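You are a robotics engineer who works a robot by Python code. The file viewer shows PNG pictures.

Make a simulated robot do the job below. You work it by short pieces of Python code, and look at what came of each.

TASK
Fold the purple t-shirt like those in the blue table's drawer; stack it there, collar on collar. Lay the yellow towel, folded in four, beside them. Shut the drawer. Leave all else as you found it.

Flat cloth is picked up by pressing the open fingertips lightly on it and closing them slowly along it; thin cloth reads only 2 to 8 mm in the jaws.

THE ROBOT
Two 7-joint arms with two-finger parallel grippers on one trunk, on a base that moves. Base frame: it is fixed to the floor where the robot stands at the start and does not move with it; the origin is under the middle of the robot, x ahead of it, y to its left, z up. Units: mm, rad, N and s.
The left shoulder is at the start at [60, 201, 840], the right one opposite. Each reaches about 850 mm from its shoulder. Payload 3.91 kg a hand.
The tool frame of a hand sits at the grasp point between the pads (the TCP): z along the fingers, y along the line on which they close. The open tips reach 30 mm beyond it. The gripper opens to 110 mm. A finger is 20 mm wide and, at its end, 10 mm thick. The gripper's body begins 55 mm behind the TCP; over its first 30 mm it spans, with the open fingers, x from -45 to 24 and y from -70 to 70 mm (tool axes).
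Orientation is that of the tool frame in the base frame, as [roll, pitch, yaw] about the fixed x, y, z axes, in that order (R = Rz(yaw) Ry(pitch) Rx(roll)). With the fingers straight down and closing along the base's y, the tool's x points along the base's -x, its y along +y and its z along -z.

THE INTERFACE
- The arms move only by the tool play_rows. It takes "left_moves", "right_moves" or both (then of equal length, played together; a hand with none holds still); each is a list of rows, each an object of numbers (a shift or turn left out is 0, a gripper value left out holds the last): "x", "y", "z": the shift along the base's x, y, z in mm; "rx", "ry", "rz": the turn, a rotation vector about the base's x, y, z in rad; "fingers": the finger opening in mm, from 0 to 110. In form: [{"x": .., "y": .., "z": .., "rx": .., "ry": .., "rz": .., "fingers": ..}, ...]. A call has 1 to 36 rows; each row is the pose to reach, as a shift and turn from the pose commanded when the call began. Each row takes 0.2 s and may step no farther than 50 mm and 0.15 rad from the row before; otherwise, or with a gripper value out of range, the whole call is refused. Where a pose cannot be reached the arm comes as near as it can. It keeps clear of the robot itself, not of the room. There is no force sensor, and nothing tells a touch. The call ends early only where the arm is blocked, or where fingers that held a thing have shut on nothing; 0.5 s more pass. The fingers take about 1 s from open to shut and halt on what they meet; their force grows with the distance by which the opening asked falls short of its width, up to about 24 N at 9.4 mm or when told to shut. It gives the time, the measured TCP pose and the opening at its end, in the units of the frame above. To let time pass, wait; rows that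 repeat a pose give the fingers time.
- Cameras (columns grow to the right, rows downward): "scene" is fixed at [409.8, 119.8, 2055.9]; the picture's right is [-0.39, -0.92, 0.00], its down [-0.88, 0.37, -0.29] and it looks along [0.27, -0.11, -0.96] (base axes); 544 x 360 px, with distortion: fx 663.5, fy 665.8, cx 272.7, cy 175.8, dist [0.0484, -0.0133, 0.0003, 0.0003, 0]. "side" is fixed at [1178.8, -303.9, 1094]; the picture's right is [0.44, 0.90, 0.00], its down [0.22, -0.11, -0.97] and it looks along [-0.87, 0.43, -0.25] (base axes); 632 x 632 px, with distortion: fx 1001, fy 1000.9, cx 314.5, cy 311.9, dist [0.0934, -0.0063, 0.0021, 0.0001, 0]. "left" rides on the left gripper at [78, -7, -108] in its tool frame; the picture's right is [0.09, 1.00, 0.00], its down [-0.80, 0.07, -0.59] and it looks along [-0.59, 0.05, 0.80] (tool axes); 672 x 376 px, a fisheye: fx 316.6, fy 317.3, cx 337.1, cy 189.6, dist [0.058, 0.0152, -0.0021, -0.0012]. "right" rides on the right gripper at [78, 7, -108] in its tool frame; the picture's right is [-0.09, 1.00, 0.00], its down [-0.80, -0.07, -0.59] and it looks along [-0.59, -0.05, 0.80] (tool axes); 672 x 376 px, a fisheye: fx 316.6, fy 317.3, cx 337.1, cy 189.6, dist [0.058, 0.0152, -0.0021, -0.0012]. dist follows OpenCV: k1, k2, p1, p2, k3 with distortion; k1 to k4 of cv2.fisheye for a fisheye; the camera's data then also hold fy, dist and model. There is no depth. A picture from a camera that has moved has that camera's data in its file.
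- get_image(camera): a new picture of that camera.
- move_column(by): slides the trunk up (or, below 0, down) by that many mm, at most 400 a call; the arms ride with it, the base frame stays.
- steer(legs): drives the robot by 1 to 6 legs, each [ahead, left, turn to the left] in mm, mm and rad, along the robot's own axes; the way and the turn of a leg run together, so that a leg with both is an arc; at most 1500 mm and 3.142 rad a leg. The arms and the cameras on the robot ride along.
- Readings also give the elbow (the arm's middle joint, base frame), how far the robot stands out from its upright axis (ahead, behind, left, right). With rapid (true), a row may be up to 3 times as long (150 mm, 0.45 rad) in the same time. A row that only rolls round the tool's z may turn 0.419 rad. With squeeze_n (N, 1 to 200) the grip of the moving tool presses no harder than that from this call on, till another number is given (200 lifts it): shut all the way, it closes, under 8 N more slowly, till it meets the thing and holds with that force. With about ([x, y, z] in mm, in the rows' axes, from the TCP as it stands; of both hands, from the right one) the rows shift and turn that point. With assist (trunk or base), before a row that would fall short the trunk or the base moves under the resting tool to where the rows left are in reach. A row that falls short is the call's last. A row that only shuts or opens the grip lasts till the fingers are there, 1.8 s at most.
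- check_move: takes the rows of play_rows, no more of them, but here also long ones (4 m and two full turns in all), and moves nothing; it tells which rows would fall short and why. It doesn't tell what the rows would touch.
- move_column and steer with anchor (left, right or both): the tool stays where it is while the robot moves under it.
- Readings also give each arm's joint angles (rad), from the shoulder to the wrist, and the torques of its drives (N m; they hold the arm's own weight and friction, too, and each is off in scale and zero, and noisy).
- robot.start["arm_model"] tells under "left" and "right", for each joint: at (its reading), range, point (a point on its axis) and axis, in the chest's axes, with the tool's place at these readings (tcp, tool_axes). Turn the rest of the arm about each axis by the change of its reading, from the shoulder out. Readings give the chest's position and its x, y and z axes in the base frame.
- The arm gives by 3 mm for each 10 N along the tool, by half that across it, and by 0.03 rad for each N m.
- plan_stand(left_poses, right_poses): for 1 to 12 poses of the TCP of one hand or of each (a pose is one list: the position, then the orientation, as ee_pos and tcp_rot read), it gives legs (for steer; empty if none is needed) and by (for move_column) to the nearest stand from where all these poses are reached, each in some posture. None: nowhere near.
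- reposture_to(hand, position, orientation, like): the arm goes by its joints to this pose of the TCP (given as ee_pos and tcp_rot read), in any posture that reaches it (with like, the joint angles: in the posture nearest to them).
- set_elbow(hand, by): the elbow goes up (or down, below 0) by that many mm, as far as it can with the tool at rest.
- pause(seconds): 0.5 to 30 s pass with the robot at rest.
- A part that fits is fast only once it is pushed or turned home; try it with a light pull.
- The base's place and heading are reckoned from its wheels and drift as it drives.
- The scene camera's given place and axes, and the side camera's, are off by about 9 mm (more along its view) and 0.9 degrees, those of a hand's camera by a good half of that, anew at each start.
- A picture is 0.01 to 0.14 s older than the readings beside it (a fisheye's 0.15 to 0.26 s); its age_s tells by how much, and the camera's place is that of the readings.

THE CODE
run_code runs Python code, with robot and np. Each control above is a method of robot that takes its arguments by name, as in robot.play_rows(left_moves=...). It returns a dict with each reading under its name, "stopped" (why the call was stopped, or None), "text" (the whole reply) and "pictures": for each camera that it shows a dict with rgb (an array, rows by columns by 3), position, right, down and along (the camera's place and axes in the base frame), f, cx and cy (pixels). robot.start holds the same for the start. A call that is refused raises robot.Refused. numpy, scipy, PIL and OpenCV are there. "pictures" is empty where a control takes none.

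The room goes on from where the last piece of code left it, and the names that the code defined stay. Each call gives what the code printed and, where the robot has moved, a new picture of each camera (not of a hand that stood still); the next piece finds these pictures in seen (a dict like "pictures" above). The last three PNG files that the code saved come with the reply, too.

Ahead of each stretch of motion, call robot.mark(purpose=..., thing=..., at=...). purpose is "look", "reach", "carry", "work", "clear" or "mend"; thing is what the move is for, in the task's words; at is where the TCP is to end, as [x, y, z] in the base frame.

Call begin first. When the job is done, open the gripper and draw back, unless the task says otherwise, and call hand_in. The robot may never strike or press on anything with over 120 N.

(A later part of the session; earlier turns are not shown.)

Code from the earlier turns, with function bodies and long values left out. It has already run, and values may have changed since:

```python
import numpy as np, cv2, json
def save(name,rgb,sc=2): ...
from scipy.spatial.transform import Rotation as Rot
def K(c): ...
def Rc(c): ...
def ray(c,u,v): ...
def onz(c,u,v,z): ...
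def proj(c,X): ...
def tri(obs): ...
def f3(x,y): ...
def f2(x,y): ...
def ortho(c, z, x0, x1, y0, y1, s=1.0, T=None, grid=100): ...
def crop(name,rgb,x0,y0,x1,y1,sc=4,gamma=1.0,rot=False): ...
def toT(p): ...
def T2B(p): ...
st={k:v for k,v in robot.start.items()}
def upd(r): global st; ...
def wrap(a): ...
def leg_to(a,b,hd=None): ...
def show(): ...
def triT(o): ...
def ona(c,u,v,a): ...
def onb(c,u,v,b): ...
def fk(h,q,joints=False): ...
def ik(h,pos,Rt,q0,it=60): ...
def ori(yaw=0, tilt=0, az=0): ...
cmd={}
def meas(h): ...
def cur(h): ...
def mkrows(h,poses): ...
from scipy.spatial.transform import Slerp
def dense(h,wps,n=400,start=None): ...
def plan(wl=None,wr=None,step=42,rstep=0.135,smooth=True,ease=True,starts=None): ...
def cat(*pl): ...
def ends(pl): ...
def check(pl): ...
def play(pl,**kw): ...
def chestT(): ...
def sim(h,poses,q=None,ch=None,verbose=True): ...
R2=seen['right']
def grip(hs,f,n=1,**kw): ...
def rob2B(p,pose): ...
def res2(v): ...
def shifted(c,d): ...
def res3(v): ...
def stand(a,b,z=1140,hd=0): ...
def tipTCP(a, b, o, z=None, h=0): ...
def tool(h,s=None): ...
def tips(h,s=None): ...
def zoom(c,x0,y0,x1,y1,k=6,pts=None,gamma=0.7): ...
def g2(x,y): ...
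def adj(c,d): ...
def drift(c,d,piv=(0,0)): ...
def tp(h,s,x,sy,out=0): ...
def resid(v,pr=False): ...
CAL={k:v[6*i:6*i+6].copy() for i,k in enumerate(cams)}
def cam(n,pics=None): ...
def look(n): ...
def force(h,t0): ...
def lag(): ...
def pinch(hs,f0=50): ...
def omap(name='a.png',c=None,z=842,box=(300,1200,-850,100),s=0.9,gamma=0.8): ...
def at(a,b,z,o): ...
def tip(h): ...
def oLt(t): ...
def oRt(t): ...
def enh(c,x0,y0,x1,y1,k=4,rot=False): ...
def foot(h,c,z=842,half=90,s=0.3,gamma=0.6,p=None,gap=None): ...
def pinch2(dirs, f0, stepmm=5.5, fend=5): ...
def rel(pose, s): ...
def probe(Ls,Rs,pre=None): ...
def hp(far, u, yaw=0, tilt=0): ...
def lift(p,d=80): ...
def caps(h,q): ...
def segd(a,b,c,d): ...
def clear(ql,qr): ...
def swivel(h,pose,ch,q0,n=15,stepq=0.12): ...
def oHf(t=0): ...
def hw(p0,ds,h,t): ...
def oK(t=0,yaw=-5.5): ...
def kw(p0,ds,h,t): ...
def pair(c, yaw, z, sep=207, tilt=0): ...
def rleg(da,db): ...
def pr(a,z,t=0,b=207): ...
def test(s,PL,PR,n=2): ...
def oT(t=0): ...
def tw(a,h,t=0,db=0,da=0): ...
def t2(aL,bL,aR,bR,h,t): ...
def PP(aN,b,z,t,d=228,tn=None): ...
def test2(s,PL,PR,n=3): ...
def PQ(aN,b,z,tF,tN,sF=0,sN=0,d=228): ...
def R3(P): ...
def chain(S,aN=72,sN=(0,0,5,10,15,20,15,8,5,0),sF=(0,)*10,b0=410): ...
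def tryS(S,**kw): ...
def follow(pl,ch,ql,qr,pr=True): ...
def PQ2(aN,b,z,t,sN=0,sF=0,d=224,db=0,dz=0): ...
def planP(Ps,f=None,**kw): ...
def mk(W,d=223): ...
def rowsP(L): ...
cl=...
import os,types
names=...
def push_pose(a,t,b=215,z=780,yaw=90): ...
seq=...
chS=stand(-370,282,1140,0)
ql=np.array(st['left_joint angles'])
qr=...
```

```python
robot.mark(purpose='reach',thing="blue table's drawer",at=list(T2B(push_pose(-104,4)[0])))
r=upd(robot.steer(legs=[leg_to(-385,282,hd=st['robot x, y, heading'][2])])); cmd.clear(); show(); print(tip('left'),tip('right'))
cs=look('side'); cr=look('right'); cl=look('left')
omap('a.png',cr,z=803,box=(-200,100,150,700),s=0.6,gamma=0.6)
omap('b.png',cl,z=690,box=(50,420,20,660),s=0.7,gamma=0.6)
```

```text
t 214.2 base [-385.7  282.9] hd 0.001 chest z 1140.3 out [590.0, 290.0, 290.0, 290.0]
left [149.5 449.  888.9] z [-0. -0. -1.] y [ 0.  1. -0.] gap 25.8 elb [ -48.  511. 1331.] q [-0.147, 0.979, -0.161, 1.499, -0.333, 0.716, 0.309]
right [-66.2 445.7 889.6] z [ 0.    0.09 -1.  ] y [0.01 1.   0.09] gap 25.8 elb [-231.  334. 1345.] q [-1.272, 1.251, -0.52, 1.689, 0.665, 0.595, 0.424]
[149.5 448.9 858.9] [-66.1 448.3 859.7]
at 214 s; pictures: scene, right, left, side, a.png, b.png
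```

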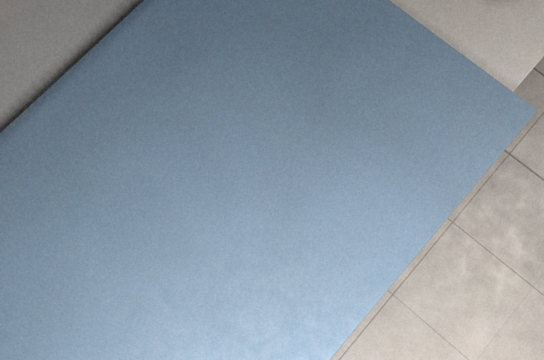

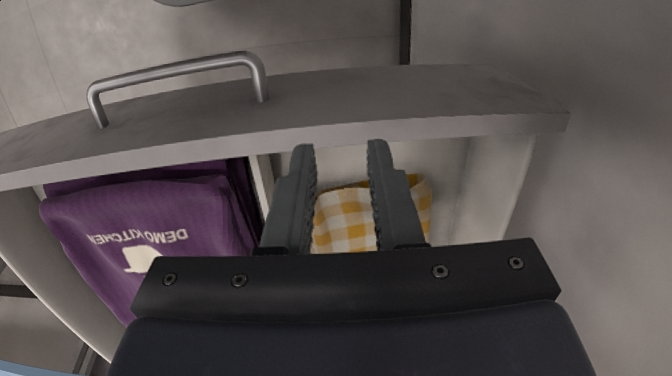

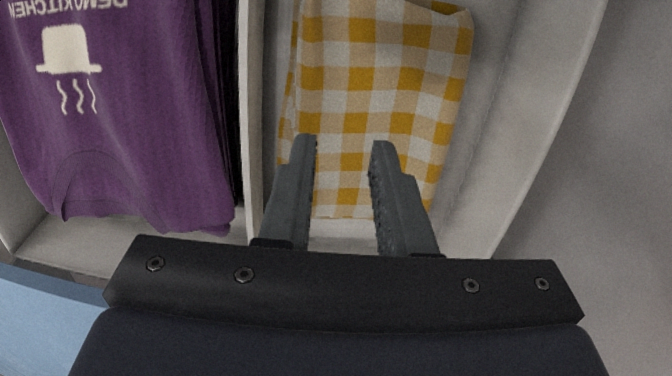

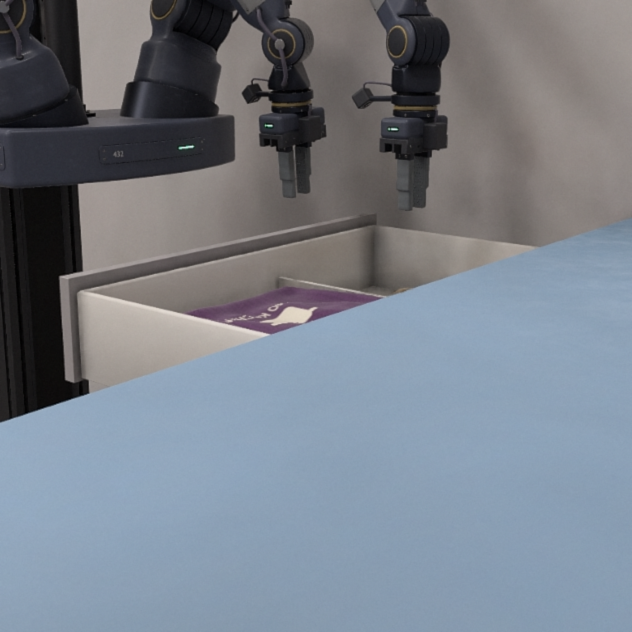

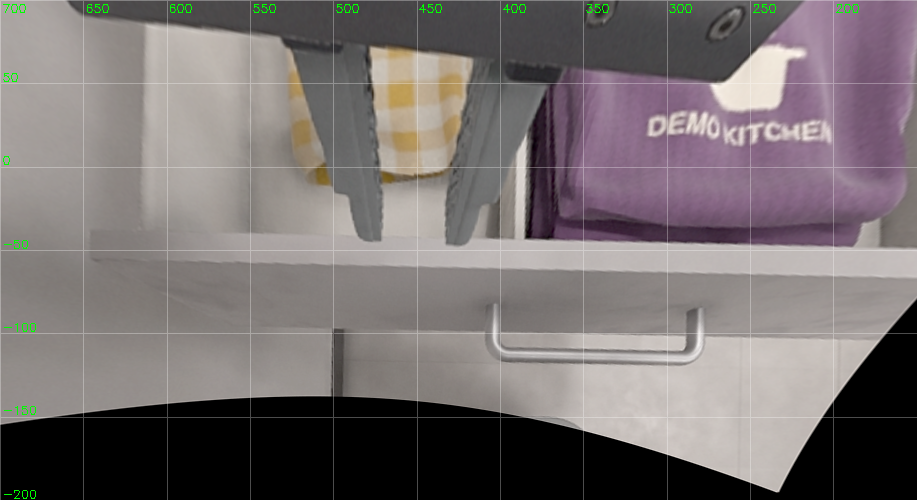

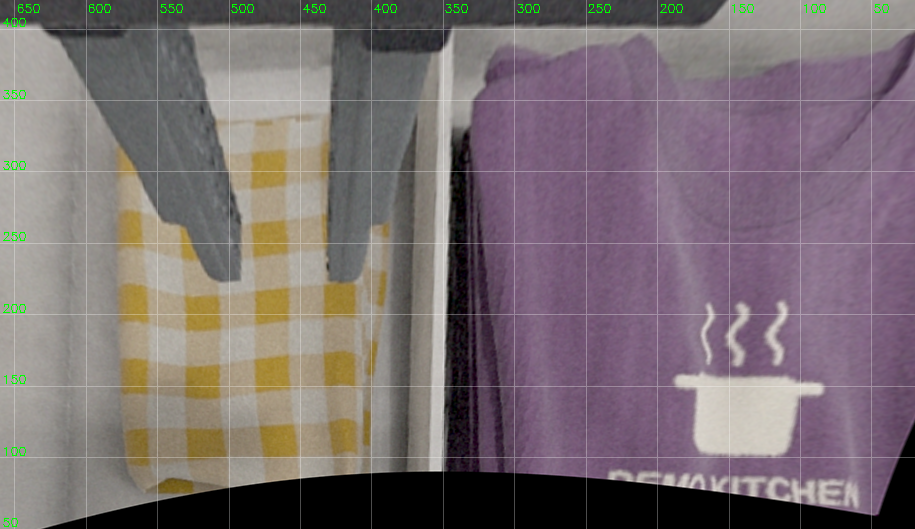

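```python
def w(P,f=None): return (P[0],P[1],f)
plA=plan(wr=[w(push_pose(-80,2,335,852,45),0),w(push_pose(-100,4,228,826,87),0),w(push_pose(-97,5,215,781),0)],step=42)
plB=plan(wr=[w(push_pose(-78,8)),w(push_pose(-40,14)),w(push_pose(50,27)),w(push_pose(220,45)),w(push_pose(335,54)),w(push_pose(356,55))],starts=ends(plA),step=24)
# gentle start and end of the push
def resample(pl,n):
    v=pl['right']; P=np.array([ends(plA)['right'][0]]+[x[0] for x in v]); Rr=Rot.concatenate([ends(plA)['right'][1]]+[x[1] for x in v])
    s=np.r_[0,np.cumsum(np.linalg.norm(np.diff(P,axis=0),axis=1))]
    wt=np.ones(n); wt[:4]=[0.3,0.4,0.6,0.8]; wt[-5:]=[0.8,0.65,0.5,0.35,0.2]; u=np.cumsum(wt)/wt.sum()*s[-1]; u=np.clip(u,0,s[-1])
    PP_=np.stack([np.interp(u,s,P[:,k]) for k in range(3)],1); RR=Slerp(s,Rr)(u)
    return {'right':[(PP_[i],RR[i],None) for i in range(n)]}
plB=resample(plB,21)
rc=check(cat(plA,plB))
if 'every row' in rc['text']:
    robot.mark(purpose='reach',thing="blue table's drawer",at=list(T2B(ends(plA)['right'][0])))
    r=play(plA); lag()
    if not r.get('stopped') and np.linalg.norm(meas('right')[0]-cmd['right'][0])<3:
        robot.mark(purpose='work',thing="blue table's drawer",at=list(T2B(push_pose(375,55)[0])))
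        play(plB)
    show(); lag(); print(tip('right'))
    cl=look('left'); save('l.png',cl['rgb'],1)
```

```text
35 rows: every row is in reach
right cmd [-99.6 215.  810.9] lag [-1.3  0.9  0.4] gap 0.0 tq [-3.5, -12.78, -0.22, 0.37, 0.11, 0.0, 0.08]
t 222.7 base [-385.7  282.8] hd 0.001 chest z 1139.5 out [740.0, 290.0, 290.0, 300.0]
left [147.8 448.6 890.2] z [-0. -0. -1.] y [ 0.  1. -0.] gap 25.8 elb [ -50.  511. 1333.] q [-0.148, 0.974, -0.161, 1.508, -0.333, 0.712, 0.311]
right [329.9 215.2 796.5] z [ 0.82  0.   -0.58] y [-0.58  0.   -0.82] gap 0.0 elb [ -46.  272. 1144.] q [-0.572, 1.754, -0.913, 1.122, 0.131, -0.286, -0.864]
right cmd [331.4 215.  797.2] lag [-1.6  0.2 -0.7] gap 0.0 tq [-6.97, -21.42, -3.99, -5.27, 0.18, -0.76, -0.04]
[354.3 215.2 779.2]
at 223 s; pictures: scene, right, side, l.png
```

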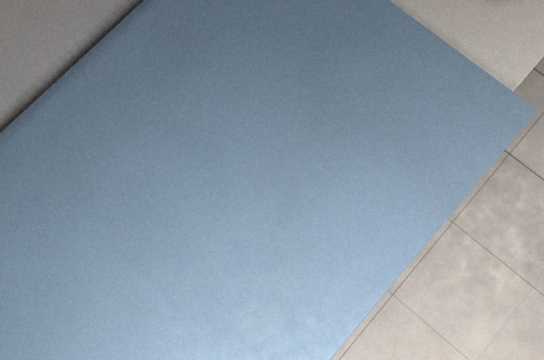

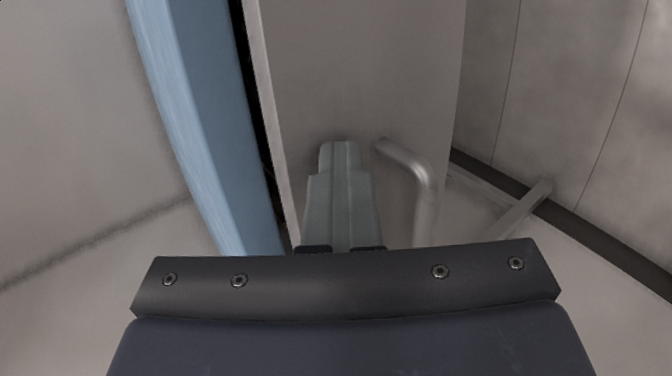

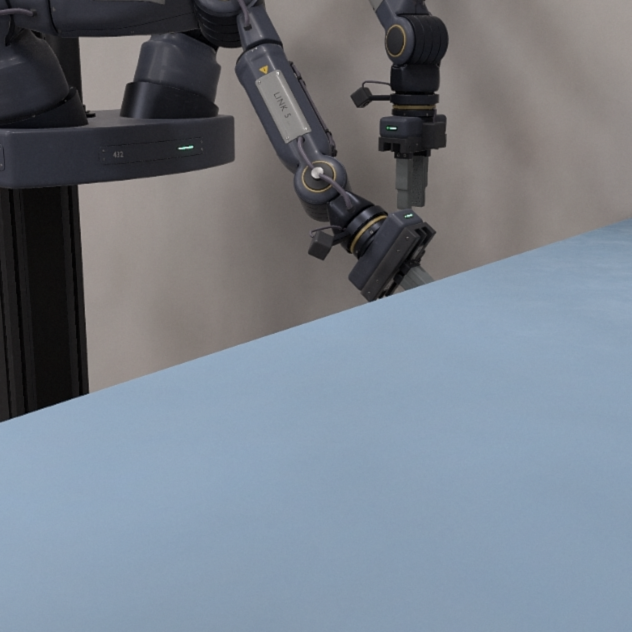

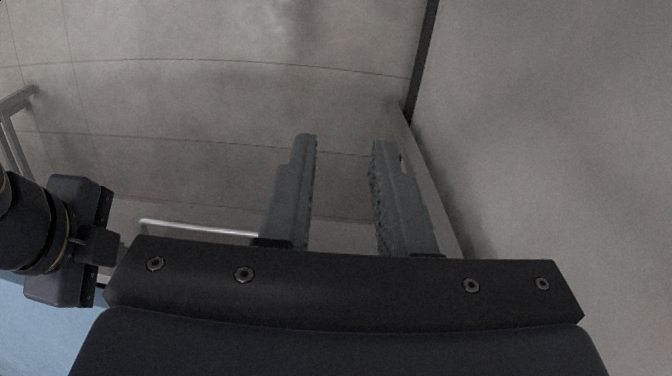

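```python
cr=look('right'); R2c=adj(R2,CAL['right'])
save('z.png',np.concatenate([cr['rgb'],R2['rgb']],0),1)
ims=[]
for c in (cr,R2c):
    c=dict(c); c['rgb']=(255*(c['rgb']/255.)**0.7).astype(np.uint8)
    ims.append(ortho(c,803,330,430,100,400,s=0.3,T=T2B,grid=20))
save('a.png',np.concatenate(ims,0),1)
print(toT(cr['position']),toT(R2c['position']))
```

```text
[236.99770698 130.33364261 856.35989609] [189.60079836 224.7318033  848.8728919 ]
at 223 s; pictures: z.png, a.png
```

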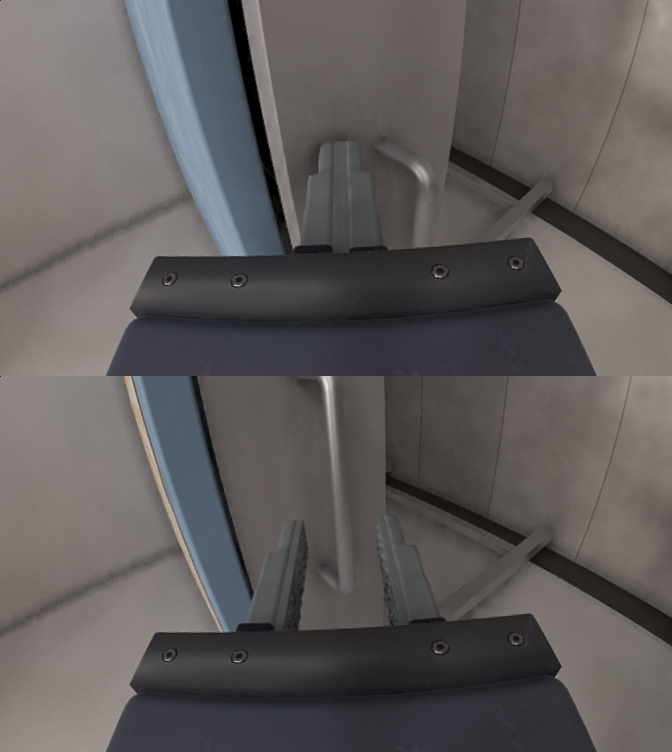

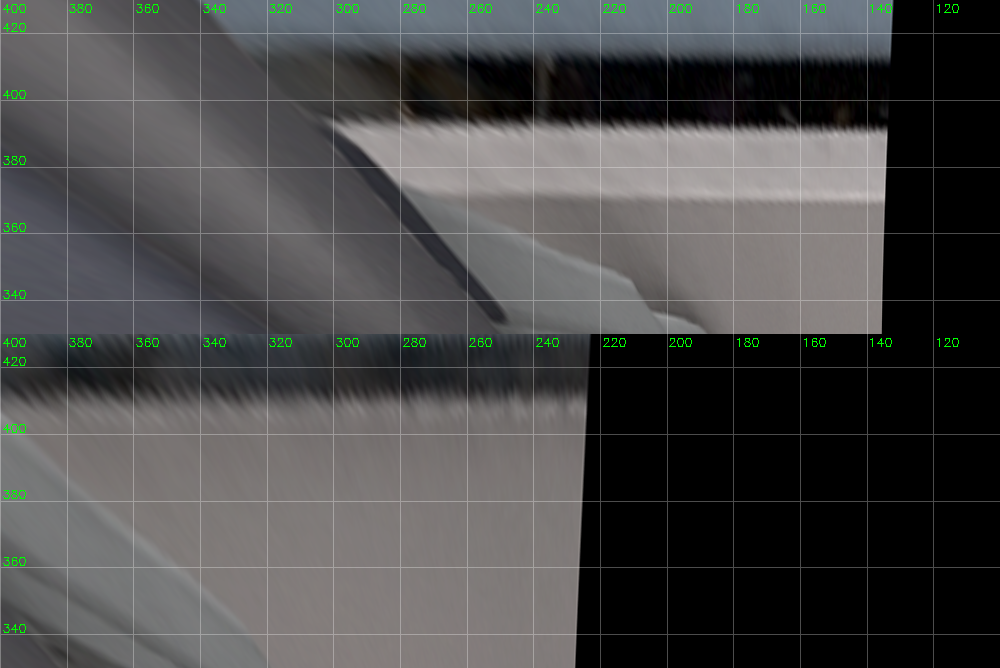

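```python
pl={'right':[(*push_pose(a,55),None) for a in (361,367,372,376,379)]}
rc=check(pl)
if 'every row' in rc['text']:
    play(pl); lag(); print(tip('right'))
    cr=look('right')
    c=dict(cr); c['rgb']=(255*(c['rgb']/255.)**0.7).astype(np.uint8)
    save('a.png',ortho(c,807,330,430,100,400,s=0.3,T=T2B,grid=20),1)
```

```text
5 rows: every row is in reach
right cmd [354.4 215.  797.2] lag [-1.5 -0.2 -0.6] gap 0.0 tq [-7.76, -22.04, -3.55, -7.15, 0.09, -0.93, -0.04]
[377.4 214.7 779.3]
at 224 s; pictures: scene, right, side, a.png
```

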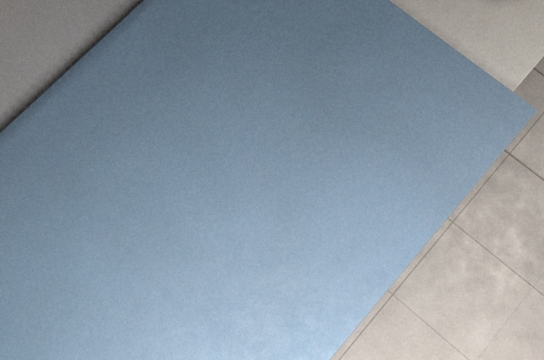

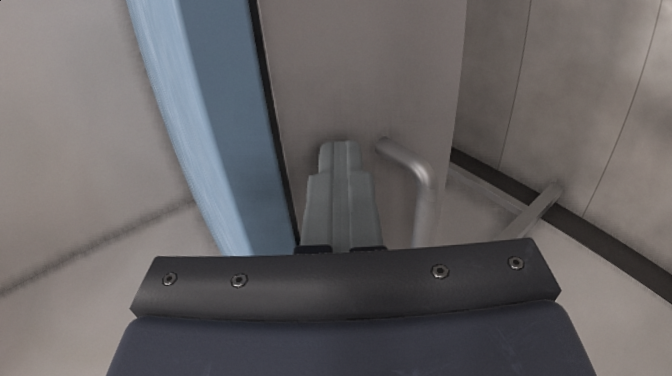

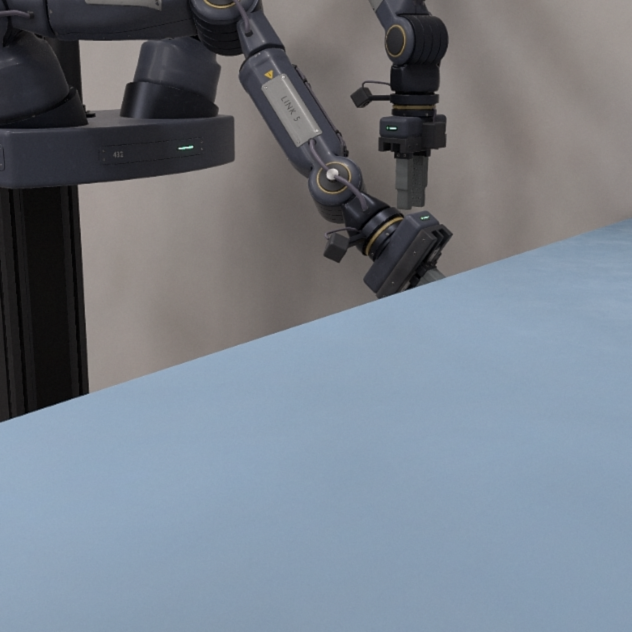

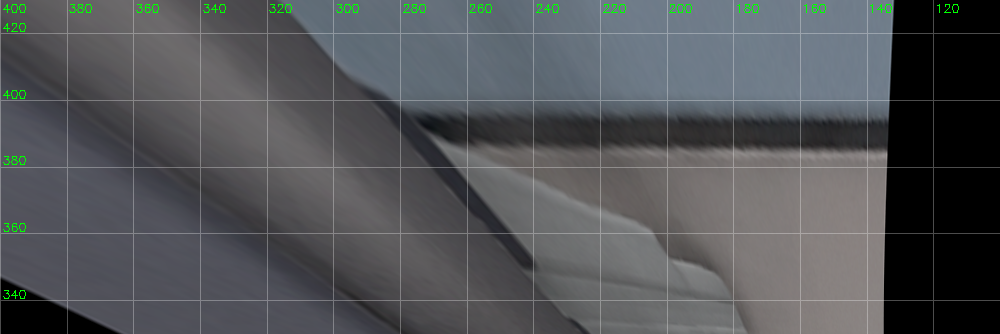

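```python
c=dict(R2c); c['rgb']=(255*(c['rgb']/255.)**0.7).astype(np.uint8)
i0=ortho(c,807,350,450,100,400,s=0.3,T=T2B,grid=20)
pl={'right':[(*push_pose(a,55),None) for a in (383,386)]}
play(pl); lag(); print(tip('right'))
cr=look('right')
c=dict(cr); c['rgb']=(255*(c['rgb']/255.)**0.7).astype(np.uint8)
save('a.png',np.concatenate([ortho(c,807,350,450,100,400,s=0.3,T=T2B,grid=20),i0],0),1)
```

```text
right cmd [361.4 215.  797.2] lag [-7.  -0.2 -0.4] gap 0.0 tq [-6.07, -25.45, -5.14, -11.93, 0.08, -1.49, -0.09]
[378.8 214.7 779.4]
at 225 s; pictures: scene, side, a.png
```

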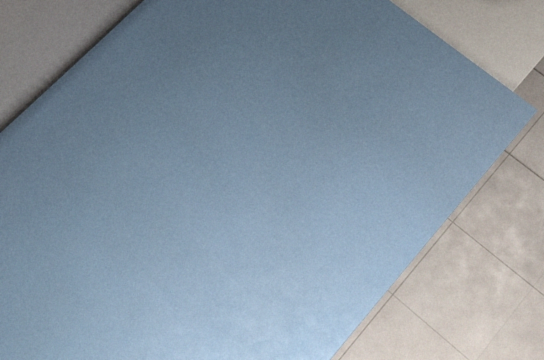

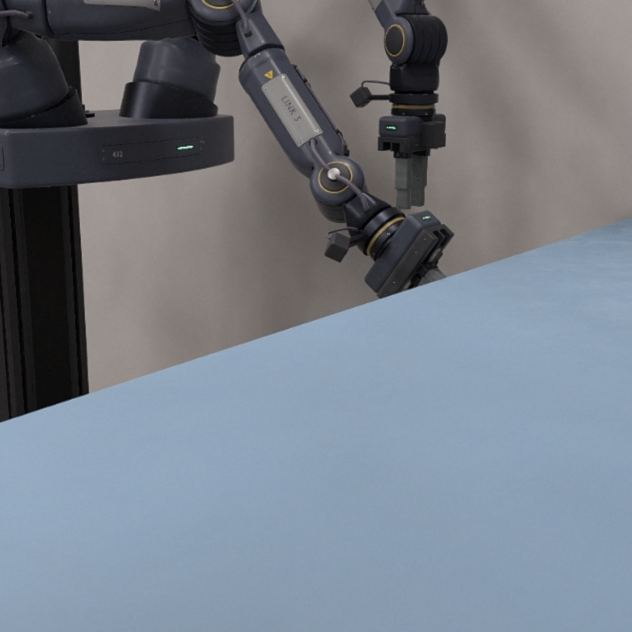

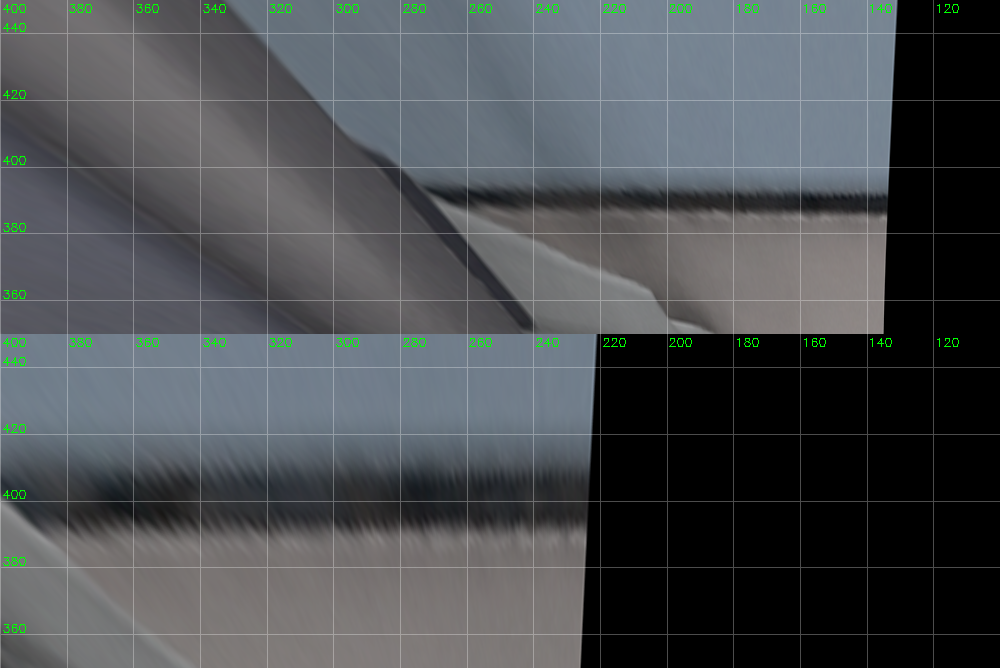

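```python
pl=plan(wr=[w(push_pose(335,54,212,788)),w(push_pose(215,45,195,830),70)],step=42)
rc=check(pl)
if 'every row' in rc['text']:
    robot.mark(purpose='clear',thing="blue table's drawer",at=list(T2B(ends(pl)['right'][0])))
    play(pl); show(); lag()
    cr=look('right'); cl=look('left')
    c=dict(cr); c['rgb']=(255*(c['rgb']/255.)**0.7).astype(np.uint8)
    save('a.png',ortho(c,807,330,430,100,680,s=0.5,T=T2B,grid=20),1); save('l.png',cl['rgb'],1)
```

```text
6 rows: every row is in reach
t 226.2 base [-385.7  282.8] hd 0.001 chest z 1139.5 out [630.0, 290.0, 290.0, 300.0]
left [147.7 448.7 890.1] z [-0. -0. -1.] y [ 0.  1. -0.] gap 25.8 elb [ -50.  511. 1332.] q [-0.148, 0.974, -0.161, 1.506, -0.333, 0.714, 0.311]
right [191.9 195.9 851.4] z [ 0.71  0.   -0.7 ] y [-0.7  -0.   -0.71] gap 69.6 elb [ -84.  282. 1268.] q [-0.764, 1.417, -0.78, 1.772, -0.061, -0.447, -0.86]
right cmd [193.8 195.  851.2] lag [-1.9  0.9  0.2] gap 69.6 tq [-4.32, -16.98, -3.02, -3.75, 0.12, -0.35, -0.02]
at 226 s; pictures: scene, right, side, a.png, l.png
```

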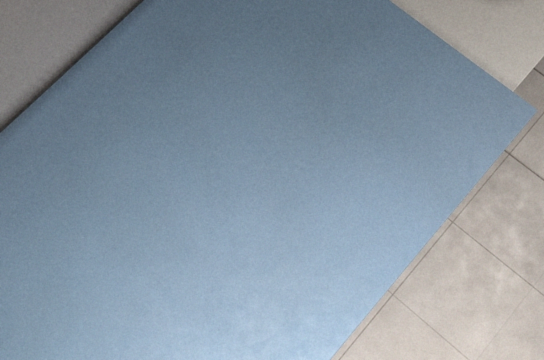

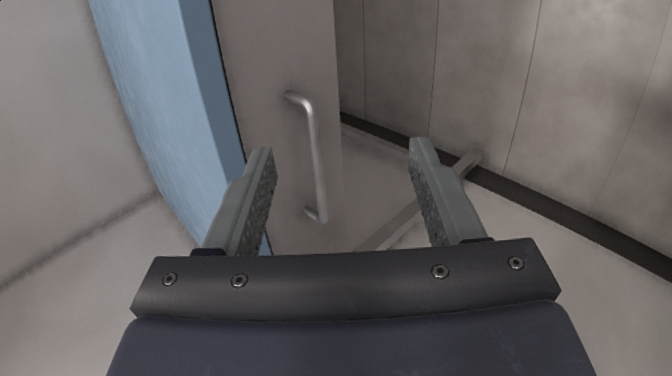

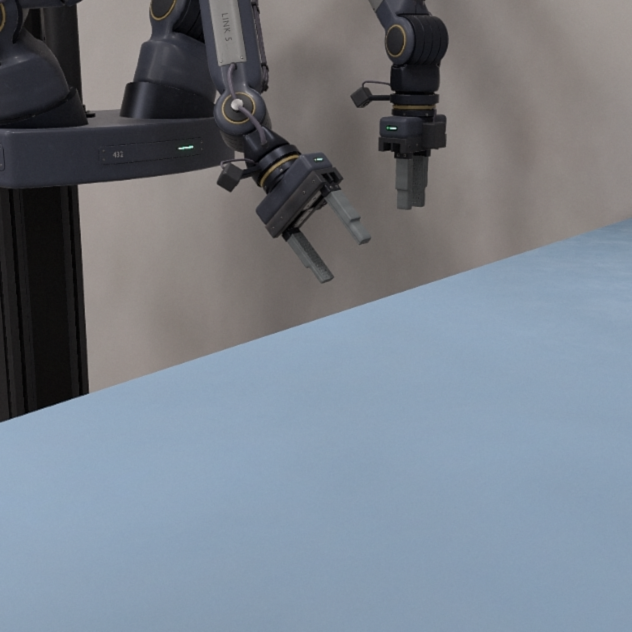

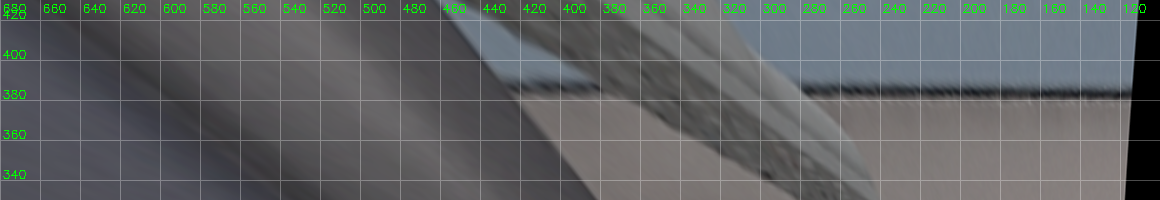

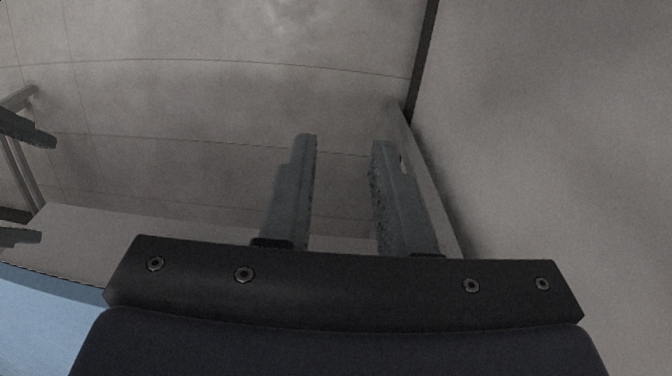

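Request:
hand_in()

```text
Handed in.
```

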